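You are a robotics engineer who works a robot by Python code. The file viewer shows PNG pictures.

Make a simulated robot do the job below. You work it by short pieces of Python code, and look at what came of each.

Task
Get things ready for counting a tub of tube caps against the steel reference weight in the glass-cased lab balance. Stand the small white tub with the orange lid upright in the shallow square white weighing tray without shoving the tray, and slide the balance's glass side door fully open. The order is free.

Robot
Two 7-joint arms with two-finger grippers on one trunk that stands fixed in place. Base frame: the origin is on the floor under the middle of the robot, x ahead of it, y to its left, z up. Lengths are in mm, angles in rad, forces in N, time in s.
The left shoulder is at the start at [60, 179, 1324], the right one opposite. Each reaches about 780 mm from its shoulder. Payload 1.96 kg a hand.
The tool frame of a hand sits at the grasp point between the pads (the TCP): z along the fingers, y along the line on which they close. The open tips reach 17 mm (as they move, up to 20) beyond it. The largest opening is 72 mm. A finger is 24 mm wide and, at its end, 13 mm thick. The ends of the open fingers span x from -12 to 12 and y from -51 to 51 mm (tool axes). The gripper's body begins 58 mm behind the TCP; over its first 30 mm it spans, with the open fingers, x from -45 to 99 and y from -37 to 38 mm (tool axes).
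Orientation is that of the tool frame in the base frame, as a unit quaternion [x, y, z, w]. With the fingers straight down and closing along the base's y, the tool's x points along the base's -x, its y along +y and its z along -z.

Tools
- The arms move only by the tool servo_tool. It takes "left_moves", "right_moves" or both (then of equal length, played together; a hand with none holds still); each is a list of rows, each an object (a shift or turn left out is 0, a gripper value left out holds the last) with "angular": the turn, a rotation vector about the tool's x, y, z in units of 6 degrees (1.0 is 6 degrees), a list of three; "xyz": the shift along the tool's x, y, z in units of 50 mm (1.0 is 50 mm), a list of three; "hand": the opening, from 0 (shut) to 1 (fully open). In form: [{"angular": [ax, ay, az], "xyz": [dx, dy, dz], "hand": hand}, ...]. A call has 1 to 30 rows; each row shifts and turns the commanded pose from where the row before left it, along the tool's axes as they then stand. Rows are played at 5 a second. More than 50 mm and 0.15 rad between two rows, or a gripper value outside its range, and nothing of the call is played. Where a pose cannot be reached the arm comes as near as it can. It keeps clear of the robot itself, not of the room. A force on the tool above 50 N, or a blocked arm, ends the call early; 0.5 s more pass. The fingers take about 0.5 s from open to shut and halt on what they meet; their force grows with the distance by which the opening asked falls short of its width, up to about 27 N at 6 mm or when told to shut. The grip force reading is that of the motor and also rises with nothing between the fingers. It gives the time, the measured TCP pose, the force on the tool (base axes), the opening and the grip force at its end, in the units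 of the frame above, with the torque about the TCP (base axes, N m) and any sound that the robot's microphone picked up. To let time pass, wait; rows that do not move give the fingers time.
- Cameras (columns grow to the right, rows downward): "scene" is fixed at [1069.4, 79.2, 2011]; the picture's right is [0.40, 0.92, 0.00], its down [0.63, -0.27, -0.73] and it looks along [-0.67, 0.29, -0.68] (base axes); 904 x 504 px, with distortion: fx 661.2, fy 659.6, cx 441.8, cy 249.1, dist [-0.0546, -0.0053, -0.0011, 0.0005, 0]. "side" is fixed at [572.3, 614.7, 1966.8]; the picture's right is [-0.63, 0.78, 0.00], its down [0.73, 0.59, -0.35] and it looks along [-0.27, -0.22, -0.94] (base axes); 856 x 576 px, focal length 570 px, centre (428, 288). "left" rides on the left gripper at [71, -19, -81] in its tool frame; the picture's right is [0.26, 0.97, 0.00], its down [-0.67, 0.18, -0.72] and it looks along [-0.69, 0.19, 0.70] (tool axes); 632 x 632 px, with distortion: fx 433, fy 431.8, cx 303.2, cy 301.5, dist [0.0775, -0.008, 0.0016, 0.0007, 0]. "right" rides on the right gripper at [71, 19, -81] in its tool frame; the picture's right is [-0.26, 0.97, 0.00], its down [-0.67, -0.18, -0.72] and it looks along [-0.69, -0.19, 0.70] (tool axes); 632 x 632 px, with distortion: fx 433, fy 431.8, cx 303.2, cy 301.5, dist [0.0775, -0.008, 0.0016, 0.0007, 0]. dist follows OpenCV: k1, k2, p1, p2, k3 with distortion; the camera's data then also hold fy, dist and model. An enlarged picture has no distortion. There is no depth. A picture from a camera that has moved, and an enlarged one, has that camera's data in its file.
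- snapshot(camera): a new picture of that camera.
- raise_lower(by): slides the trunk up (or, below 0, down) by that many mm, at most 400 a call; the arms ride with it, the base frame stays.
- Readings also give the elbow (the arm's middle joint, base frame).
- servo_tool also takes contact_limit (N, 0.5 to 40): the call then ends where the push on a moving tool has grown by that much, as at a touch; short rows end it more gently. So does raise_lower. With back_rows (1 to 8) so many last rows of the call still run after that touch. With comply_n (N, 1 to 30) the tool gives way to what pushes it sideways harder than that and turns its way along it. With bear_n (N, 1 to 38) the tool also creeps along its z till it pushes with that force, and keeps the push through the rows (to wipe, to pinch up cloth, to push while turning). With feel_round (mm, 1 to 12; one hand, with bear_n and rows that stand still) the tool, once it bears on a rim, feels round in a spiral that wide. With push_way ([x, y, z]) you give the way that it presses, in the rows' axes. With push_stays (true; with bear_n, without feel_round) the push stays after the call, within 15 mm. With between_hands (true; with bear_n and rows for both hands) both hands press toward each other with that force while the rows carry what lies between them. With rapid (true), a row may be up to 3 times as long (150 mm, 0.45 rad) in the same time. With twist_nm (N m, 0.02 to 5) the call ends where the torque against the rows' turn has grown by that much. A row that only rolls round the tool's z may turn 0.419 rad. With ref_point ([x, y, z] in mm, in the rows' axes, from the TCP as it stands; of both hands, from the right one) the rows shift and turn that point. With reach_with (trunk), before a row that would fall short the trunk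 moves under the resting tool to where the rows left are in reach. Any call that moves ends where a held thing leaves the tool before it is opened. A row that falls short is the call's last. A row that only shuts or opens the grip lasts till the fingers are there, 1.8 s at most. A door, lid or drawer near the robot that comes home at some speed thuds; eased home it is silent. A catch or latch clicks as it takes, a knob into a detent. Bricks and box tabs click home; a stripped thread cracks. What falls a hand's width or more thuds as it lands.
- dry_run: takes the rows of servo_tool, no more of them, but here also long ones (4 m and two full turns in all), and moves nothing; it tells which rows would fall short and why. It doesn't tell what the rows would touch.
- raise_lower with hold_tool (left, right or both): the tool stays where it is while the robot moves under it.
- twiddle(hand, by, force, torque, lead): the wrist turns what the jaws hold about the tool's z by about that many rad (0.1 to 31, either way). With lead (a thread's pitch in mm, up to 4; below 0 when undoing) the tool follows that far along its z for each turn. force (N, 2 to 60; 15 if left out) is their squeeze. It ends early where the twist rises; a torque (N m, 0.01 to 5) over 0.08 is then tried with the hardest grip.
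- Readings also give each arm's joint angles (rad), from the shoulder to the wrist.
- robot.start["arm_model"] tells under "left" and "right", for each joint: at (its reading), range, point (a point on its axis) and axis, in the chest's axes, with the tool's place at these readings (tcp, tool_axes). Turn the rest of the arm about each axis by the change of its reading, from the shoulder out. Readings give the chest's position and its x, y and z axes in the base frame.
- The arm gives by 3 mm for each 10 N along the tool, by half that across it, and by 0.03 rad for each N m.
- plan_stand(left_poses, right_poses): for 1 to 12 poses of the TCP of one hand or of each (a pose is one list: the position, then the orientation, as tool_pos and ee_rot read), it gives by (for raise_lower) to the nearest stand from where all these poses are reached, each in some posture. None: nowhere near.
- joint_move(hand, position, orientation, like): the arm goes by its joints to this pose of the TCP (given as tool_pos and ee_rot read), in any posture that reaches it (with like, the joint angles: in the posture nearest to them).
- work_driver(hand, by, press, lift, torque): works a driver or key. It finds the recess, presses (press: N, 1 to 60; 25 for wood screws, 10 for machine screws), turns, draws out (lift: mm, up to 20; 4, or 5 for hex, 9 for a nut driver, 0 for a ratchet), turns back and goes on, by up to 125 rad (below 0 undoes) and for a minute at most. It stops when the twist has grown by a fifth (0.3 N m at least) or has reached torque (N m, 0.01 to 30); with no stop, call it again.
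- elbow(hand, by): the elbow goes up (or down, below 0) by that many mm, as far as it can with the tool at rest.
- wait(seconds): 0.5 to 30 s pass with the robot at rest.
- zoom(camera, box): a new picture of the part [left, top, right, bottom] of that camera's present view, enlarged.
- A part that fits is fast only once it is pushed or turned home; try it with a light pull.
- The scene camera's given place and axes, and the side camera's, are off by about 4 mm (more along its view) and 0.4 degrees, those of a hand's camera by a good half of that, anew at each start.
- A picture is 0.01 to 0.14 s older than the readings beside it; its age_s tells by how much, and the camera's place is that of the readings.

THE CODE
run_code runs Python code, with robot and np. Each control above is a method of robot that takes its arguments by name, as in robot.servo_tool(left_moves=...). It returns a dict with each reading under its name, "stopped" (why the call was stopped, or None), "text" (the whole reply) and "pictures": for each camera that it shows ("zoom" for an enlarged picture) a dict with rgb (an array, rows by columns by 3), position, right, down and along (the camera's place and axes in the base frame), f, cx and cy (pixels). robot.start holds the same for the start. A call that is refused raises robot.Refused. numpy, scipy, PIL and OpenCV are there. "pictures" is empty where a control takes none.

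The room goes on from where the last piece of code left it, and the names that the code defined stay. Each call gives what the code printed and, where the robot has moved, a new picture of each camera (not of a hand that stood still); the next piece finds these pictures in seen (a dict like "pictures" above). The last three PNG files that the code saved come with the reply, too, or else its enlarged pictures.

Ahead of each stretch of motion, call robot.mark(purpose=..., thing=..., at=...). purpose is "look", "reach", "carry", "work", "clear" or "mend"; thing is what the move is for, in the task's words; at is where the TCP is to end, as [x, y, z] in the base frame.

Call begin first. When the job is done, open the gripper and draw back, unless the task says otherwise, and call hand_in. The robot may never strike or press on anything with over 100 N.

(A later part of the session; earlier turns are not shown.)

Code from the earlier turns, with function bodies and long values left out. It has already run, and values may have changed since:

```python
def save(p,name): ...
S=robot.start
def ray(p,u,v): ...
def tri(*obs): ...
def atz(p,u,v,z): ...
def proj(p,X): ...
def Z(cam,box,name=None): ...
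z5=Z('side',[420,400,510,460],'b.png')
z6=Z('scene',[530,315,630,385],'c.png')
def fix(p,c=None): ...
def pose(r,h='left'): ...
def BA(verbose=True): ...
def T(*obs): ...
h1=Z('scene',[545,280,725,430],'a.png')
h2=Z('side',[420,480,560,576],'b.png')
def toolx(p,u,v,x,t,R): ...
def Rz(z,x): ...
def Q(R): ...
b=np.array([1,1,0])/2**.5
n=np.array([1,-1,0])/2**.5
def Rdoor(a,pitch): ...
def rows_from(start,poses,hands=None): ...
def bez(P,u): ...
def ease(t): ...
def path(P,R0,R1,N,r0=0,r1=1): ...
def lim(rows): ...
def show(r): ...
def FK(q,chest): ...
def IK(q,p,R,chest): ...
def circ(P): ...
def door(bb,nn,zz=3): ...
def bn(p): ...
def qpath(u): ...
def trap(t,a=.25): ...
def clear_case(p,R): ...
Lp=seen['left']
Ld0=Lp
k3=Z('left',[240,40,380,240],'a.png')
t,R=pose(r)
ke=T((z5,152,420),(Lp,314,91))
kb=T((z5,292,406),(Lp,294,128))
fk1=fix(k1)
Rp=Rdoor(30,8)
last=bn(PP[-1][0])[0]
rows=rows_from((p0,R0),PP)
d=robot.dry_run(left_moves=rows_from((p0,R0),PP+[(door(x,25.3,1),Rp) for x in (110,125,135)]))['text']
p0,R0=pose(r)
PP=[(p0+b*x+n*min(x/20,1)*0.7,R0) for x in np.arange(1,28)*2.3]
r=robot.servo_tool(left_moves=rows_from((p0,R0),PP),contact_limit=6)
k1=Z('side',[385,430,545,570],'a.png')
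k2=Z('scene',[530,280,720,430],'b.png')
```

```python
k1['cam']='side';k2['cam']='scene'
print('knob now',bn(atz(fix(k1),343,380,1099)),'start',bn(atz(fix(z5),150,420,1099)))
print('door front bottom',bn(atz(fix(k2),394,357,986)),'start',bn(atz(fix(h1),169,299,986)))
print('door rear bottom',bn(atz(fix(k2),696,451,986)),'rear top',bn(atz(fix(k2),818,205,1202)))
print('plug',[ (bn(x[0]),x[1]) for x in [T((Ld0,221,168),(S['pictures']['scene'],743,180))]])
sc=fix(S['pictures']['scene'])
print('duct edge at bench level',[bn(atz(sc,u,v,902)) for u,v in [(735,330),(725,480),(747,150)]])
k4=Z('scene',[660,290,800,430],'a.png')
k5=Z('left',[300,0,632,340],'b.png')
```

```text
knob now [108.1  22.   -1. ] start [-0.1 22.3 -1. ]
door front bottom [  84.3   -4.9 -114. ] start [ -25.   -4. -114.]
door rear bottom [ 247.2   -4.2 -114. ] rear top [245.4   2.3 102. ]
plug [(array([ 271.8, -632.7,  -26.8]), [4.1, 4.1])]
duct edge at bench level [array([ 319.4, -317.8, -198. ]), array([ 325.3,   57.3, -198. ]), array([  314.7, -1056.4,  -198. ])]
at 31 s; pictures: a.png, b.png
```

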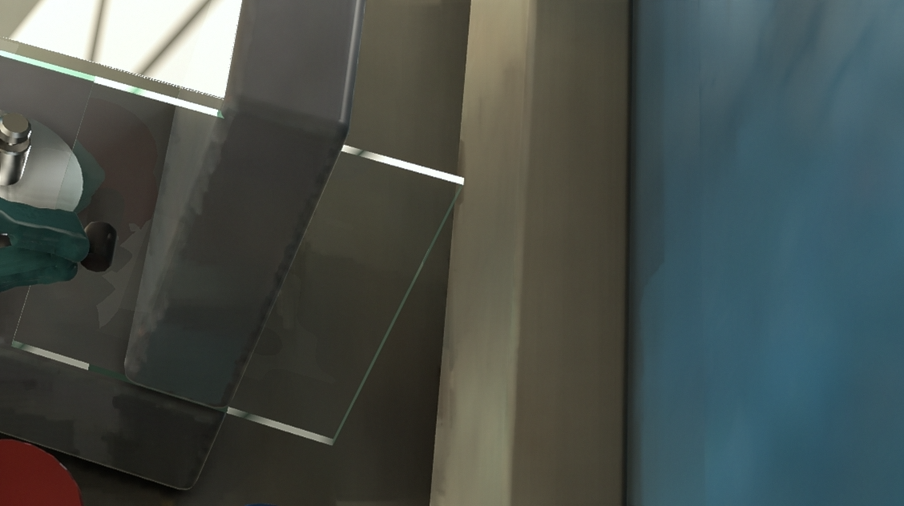

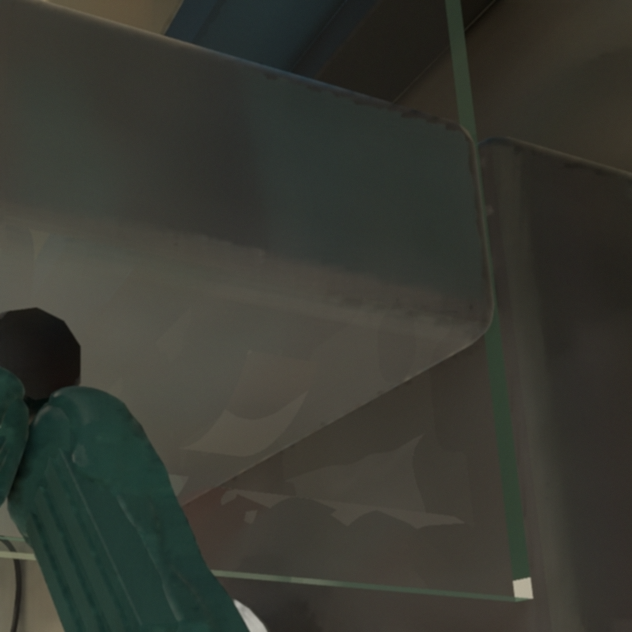

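```python
p0,R0=pose(r)
robot.mark(purpose='work',thing="balance's glass side door",at=list(p0+2*b))
PP=[(p0+b*x,R0) for x in np.arange(1,8)*1.1]
r=robot.servo_tool(left_moves=rows_from((p0,R0),PP),contact_limit=10);show(r);print(bn(pose(r)[0]))
k1=Z('side',[385,430,545,570],'a.png');k2=Z('scene',[530,280,720,430],'b.png')
```

```text
stopped stopped in row 5 (left hand): the force on the tool changed by as much as was asked; the commanded pose now lies on the row's line, as far along as the tool got
clock 32.6
left_tool_pos [562.5, 637.9, 1100.6]
left_ee_rot [0.75, -0.096, 0.083, -0.649]
left_ft_force [-4.2, -4.4, 0.0]
left_torque [-0.02, 0.01, -0.01]
left_opening 0.0
left_grip_force 22.2
left_joint angles [0.586, 1.14, 0.07, 1.061, 1.11, -0.876, 0.709]
left_elbow [278.3, 319.8, 1284.6]
chest position [-0.0, 1.8, 1203.9]
left joints allow a turn about the tool's z of [3.665, -2.443]
stopped in row 5 (left hand) the force on the tool changed by as much as was asked; the commanded pose now lies on the row's line, as far along as the tool got
[84.8 25.5  0.6]
at 33 s; pictures: scene, side, a.png, b.png
```

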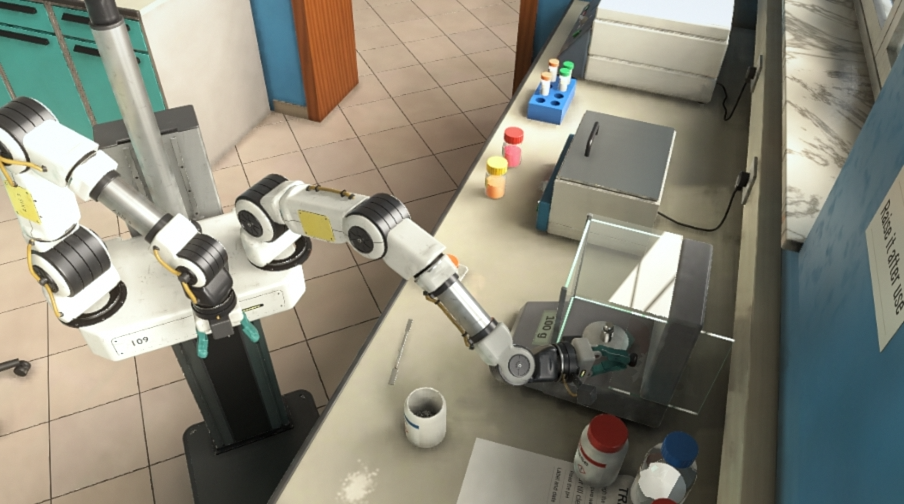

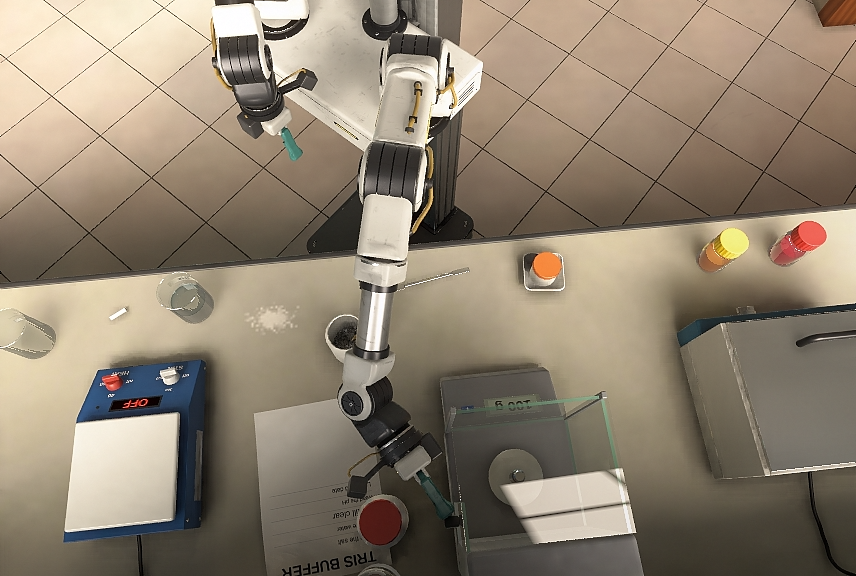

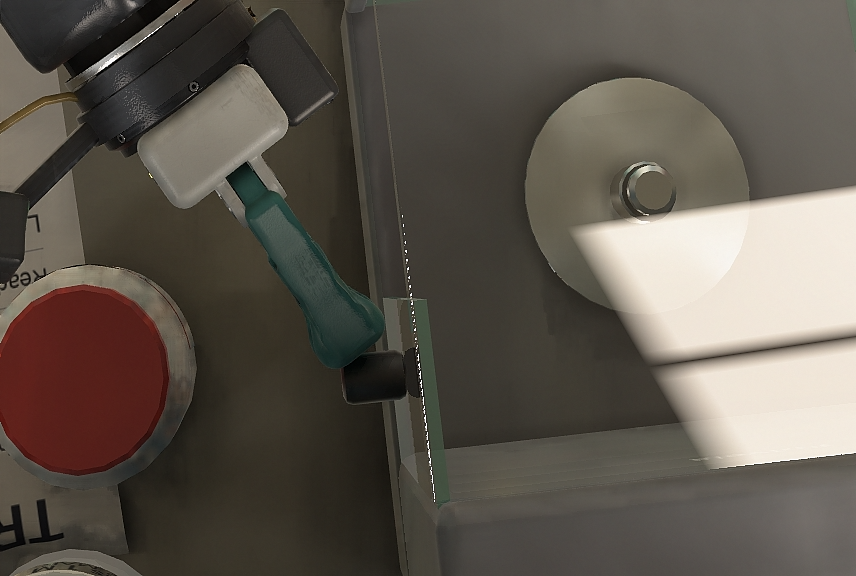

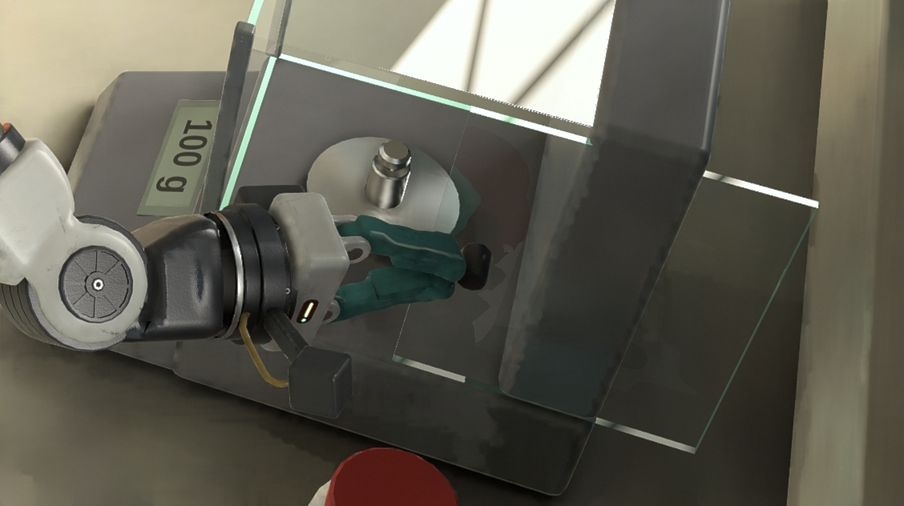

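```python
p0,R0=pose(r)
pe=door(-55,95,45)
PP=path([p0,p0-35*b+8*n,door(0,65,15),pe],R0,R0,11)
rows=rows_from((p0,R0),PP,[None,None,None,.2,.4,.6,.8,1,1,1,1])
d=robot.dry_run(left_moves=rows)['text'];print(d,lim(rows))
if 'short' not in d:
    robot.mark(purpose='clear',thing="balance's glass side door",at=list(pe))
    r=robot.servo_tool(left_moves=rows);show(r)
    k1=Z('side',[385,430,545,570],'a.png');k2=Z('scene',[530,280,720,430],'b.png');k3=Z('scene',[410,215,510,305],'c.png')
```

```text
every row is in reach (np.float64(22.271000379770783), np.float64(1.0358110252741846e-16))
stopped None
clock 35.0
left_tool_pos [511.7, 492.6, 1146.2]
left_ee_rot [0.75, -0.097, 0.085, -0.649]
left_ft_force [0.4, -0.1, 0.6]
left_torque [0.01, 0.02, -0.01]
left_opening 71.8
left_grip_force 0.0
left_joint angles [0.429, 0.684, 0.136, 1.765, 1.15, -1.157, 0.899]
left_elbow [240.2, 260.1, 1391.2]
chest position [1.6, 2.0, 1201.8]
left joints allow a turn about the tool's z of [4.014, -3.491]
at 35 s; pictures: scene, left, side, a.png, b.png, c.png
```

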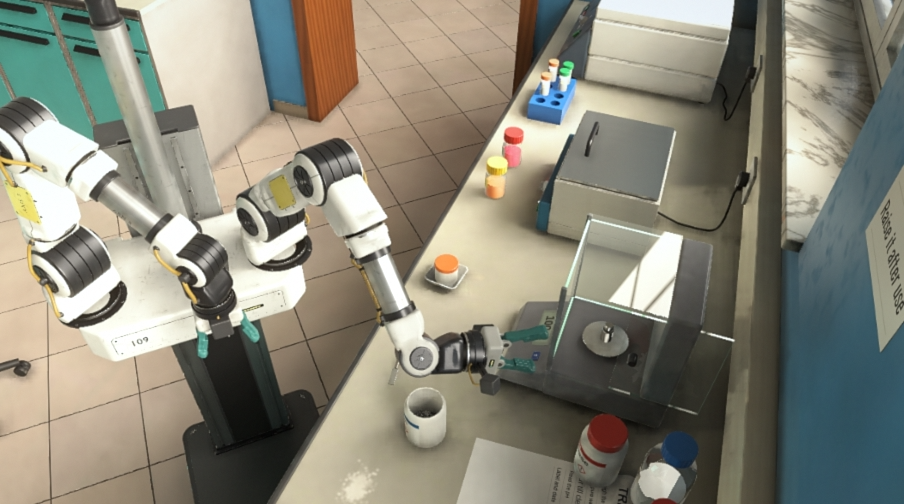

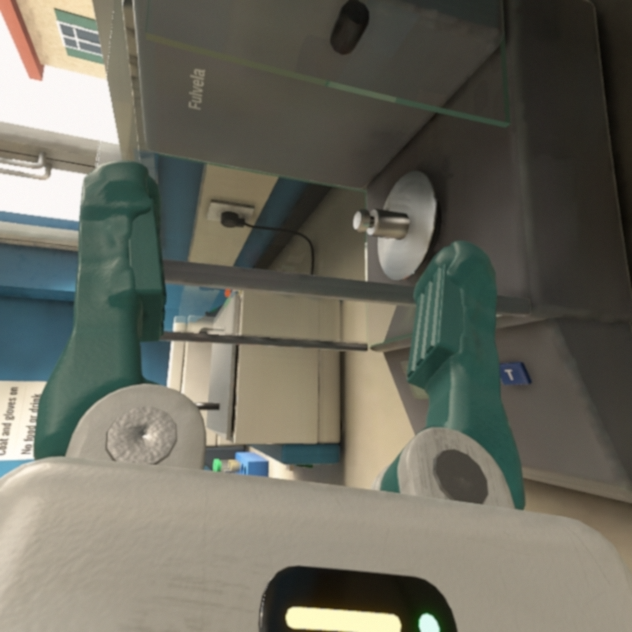

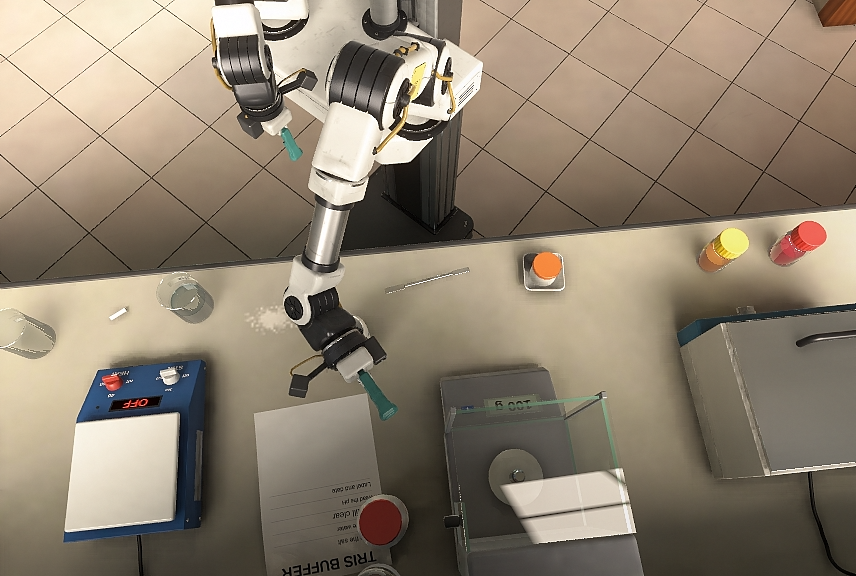

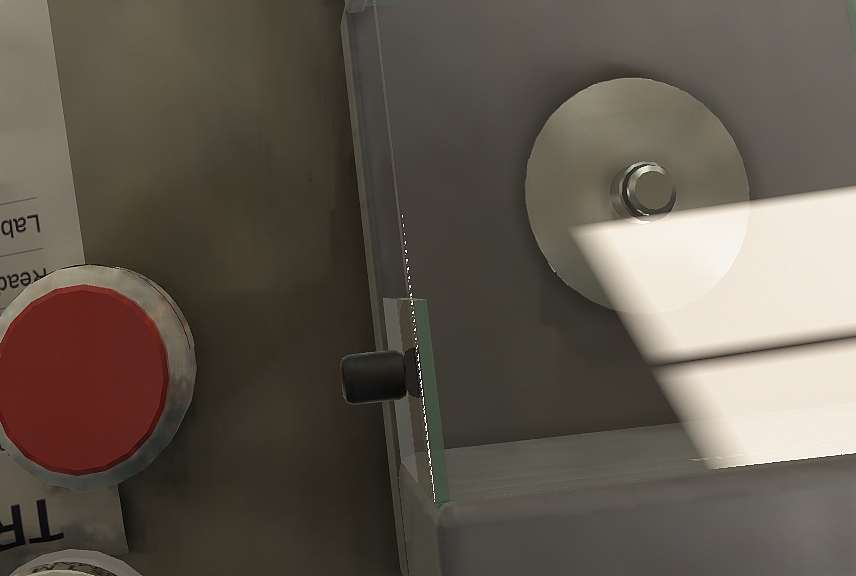

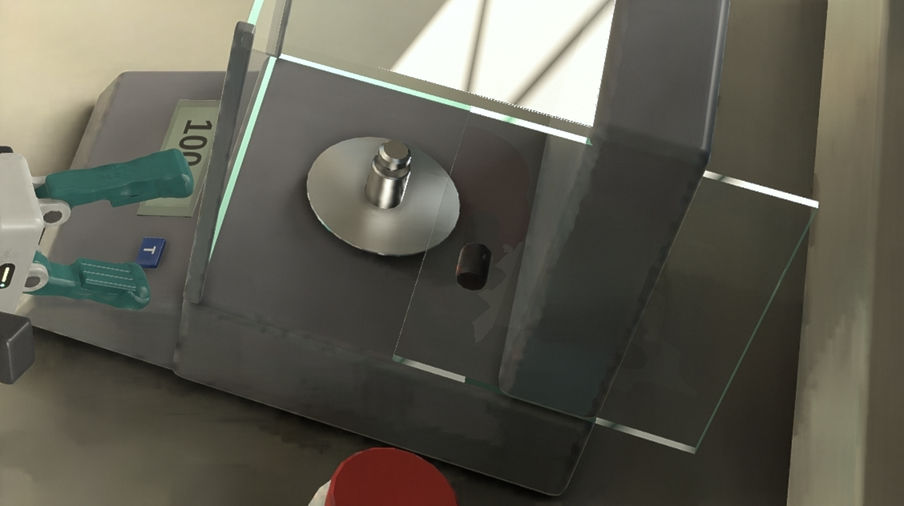

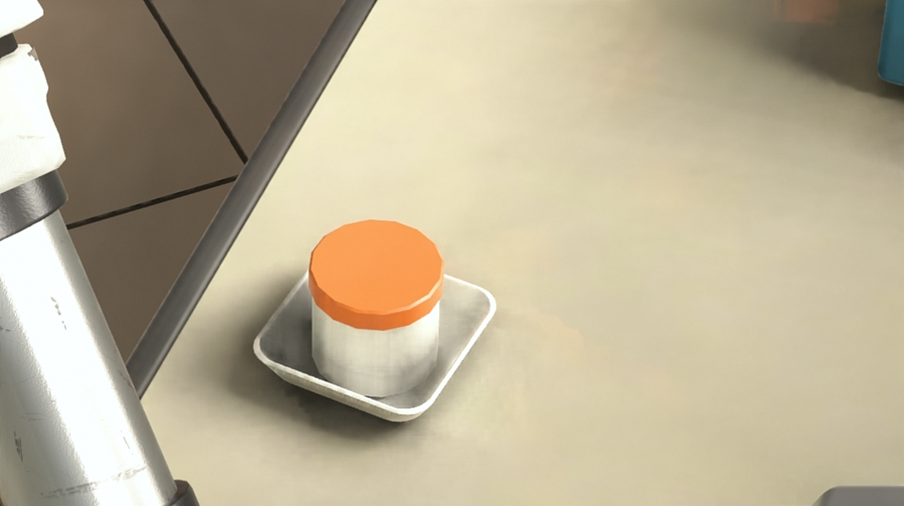

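Request:
hand_in()

```text
Handed in.
```

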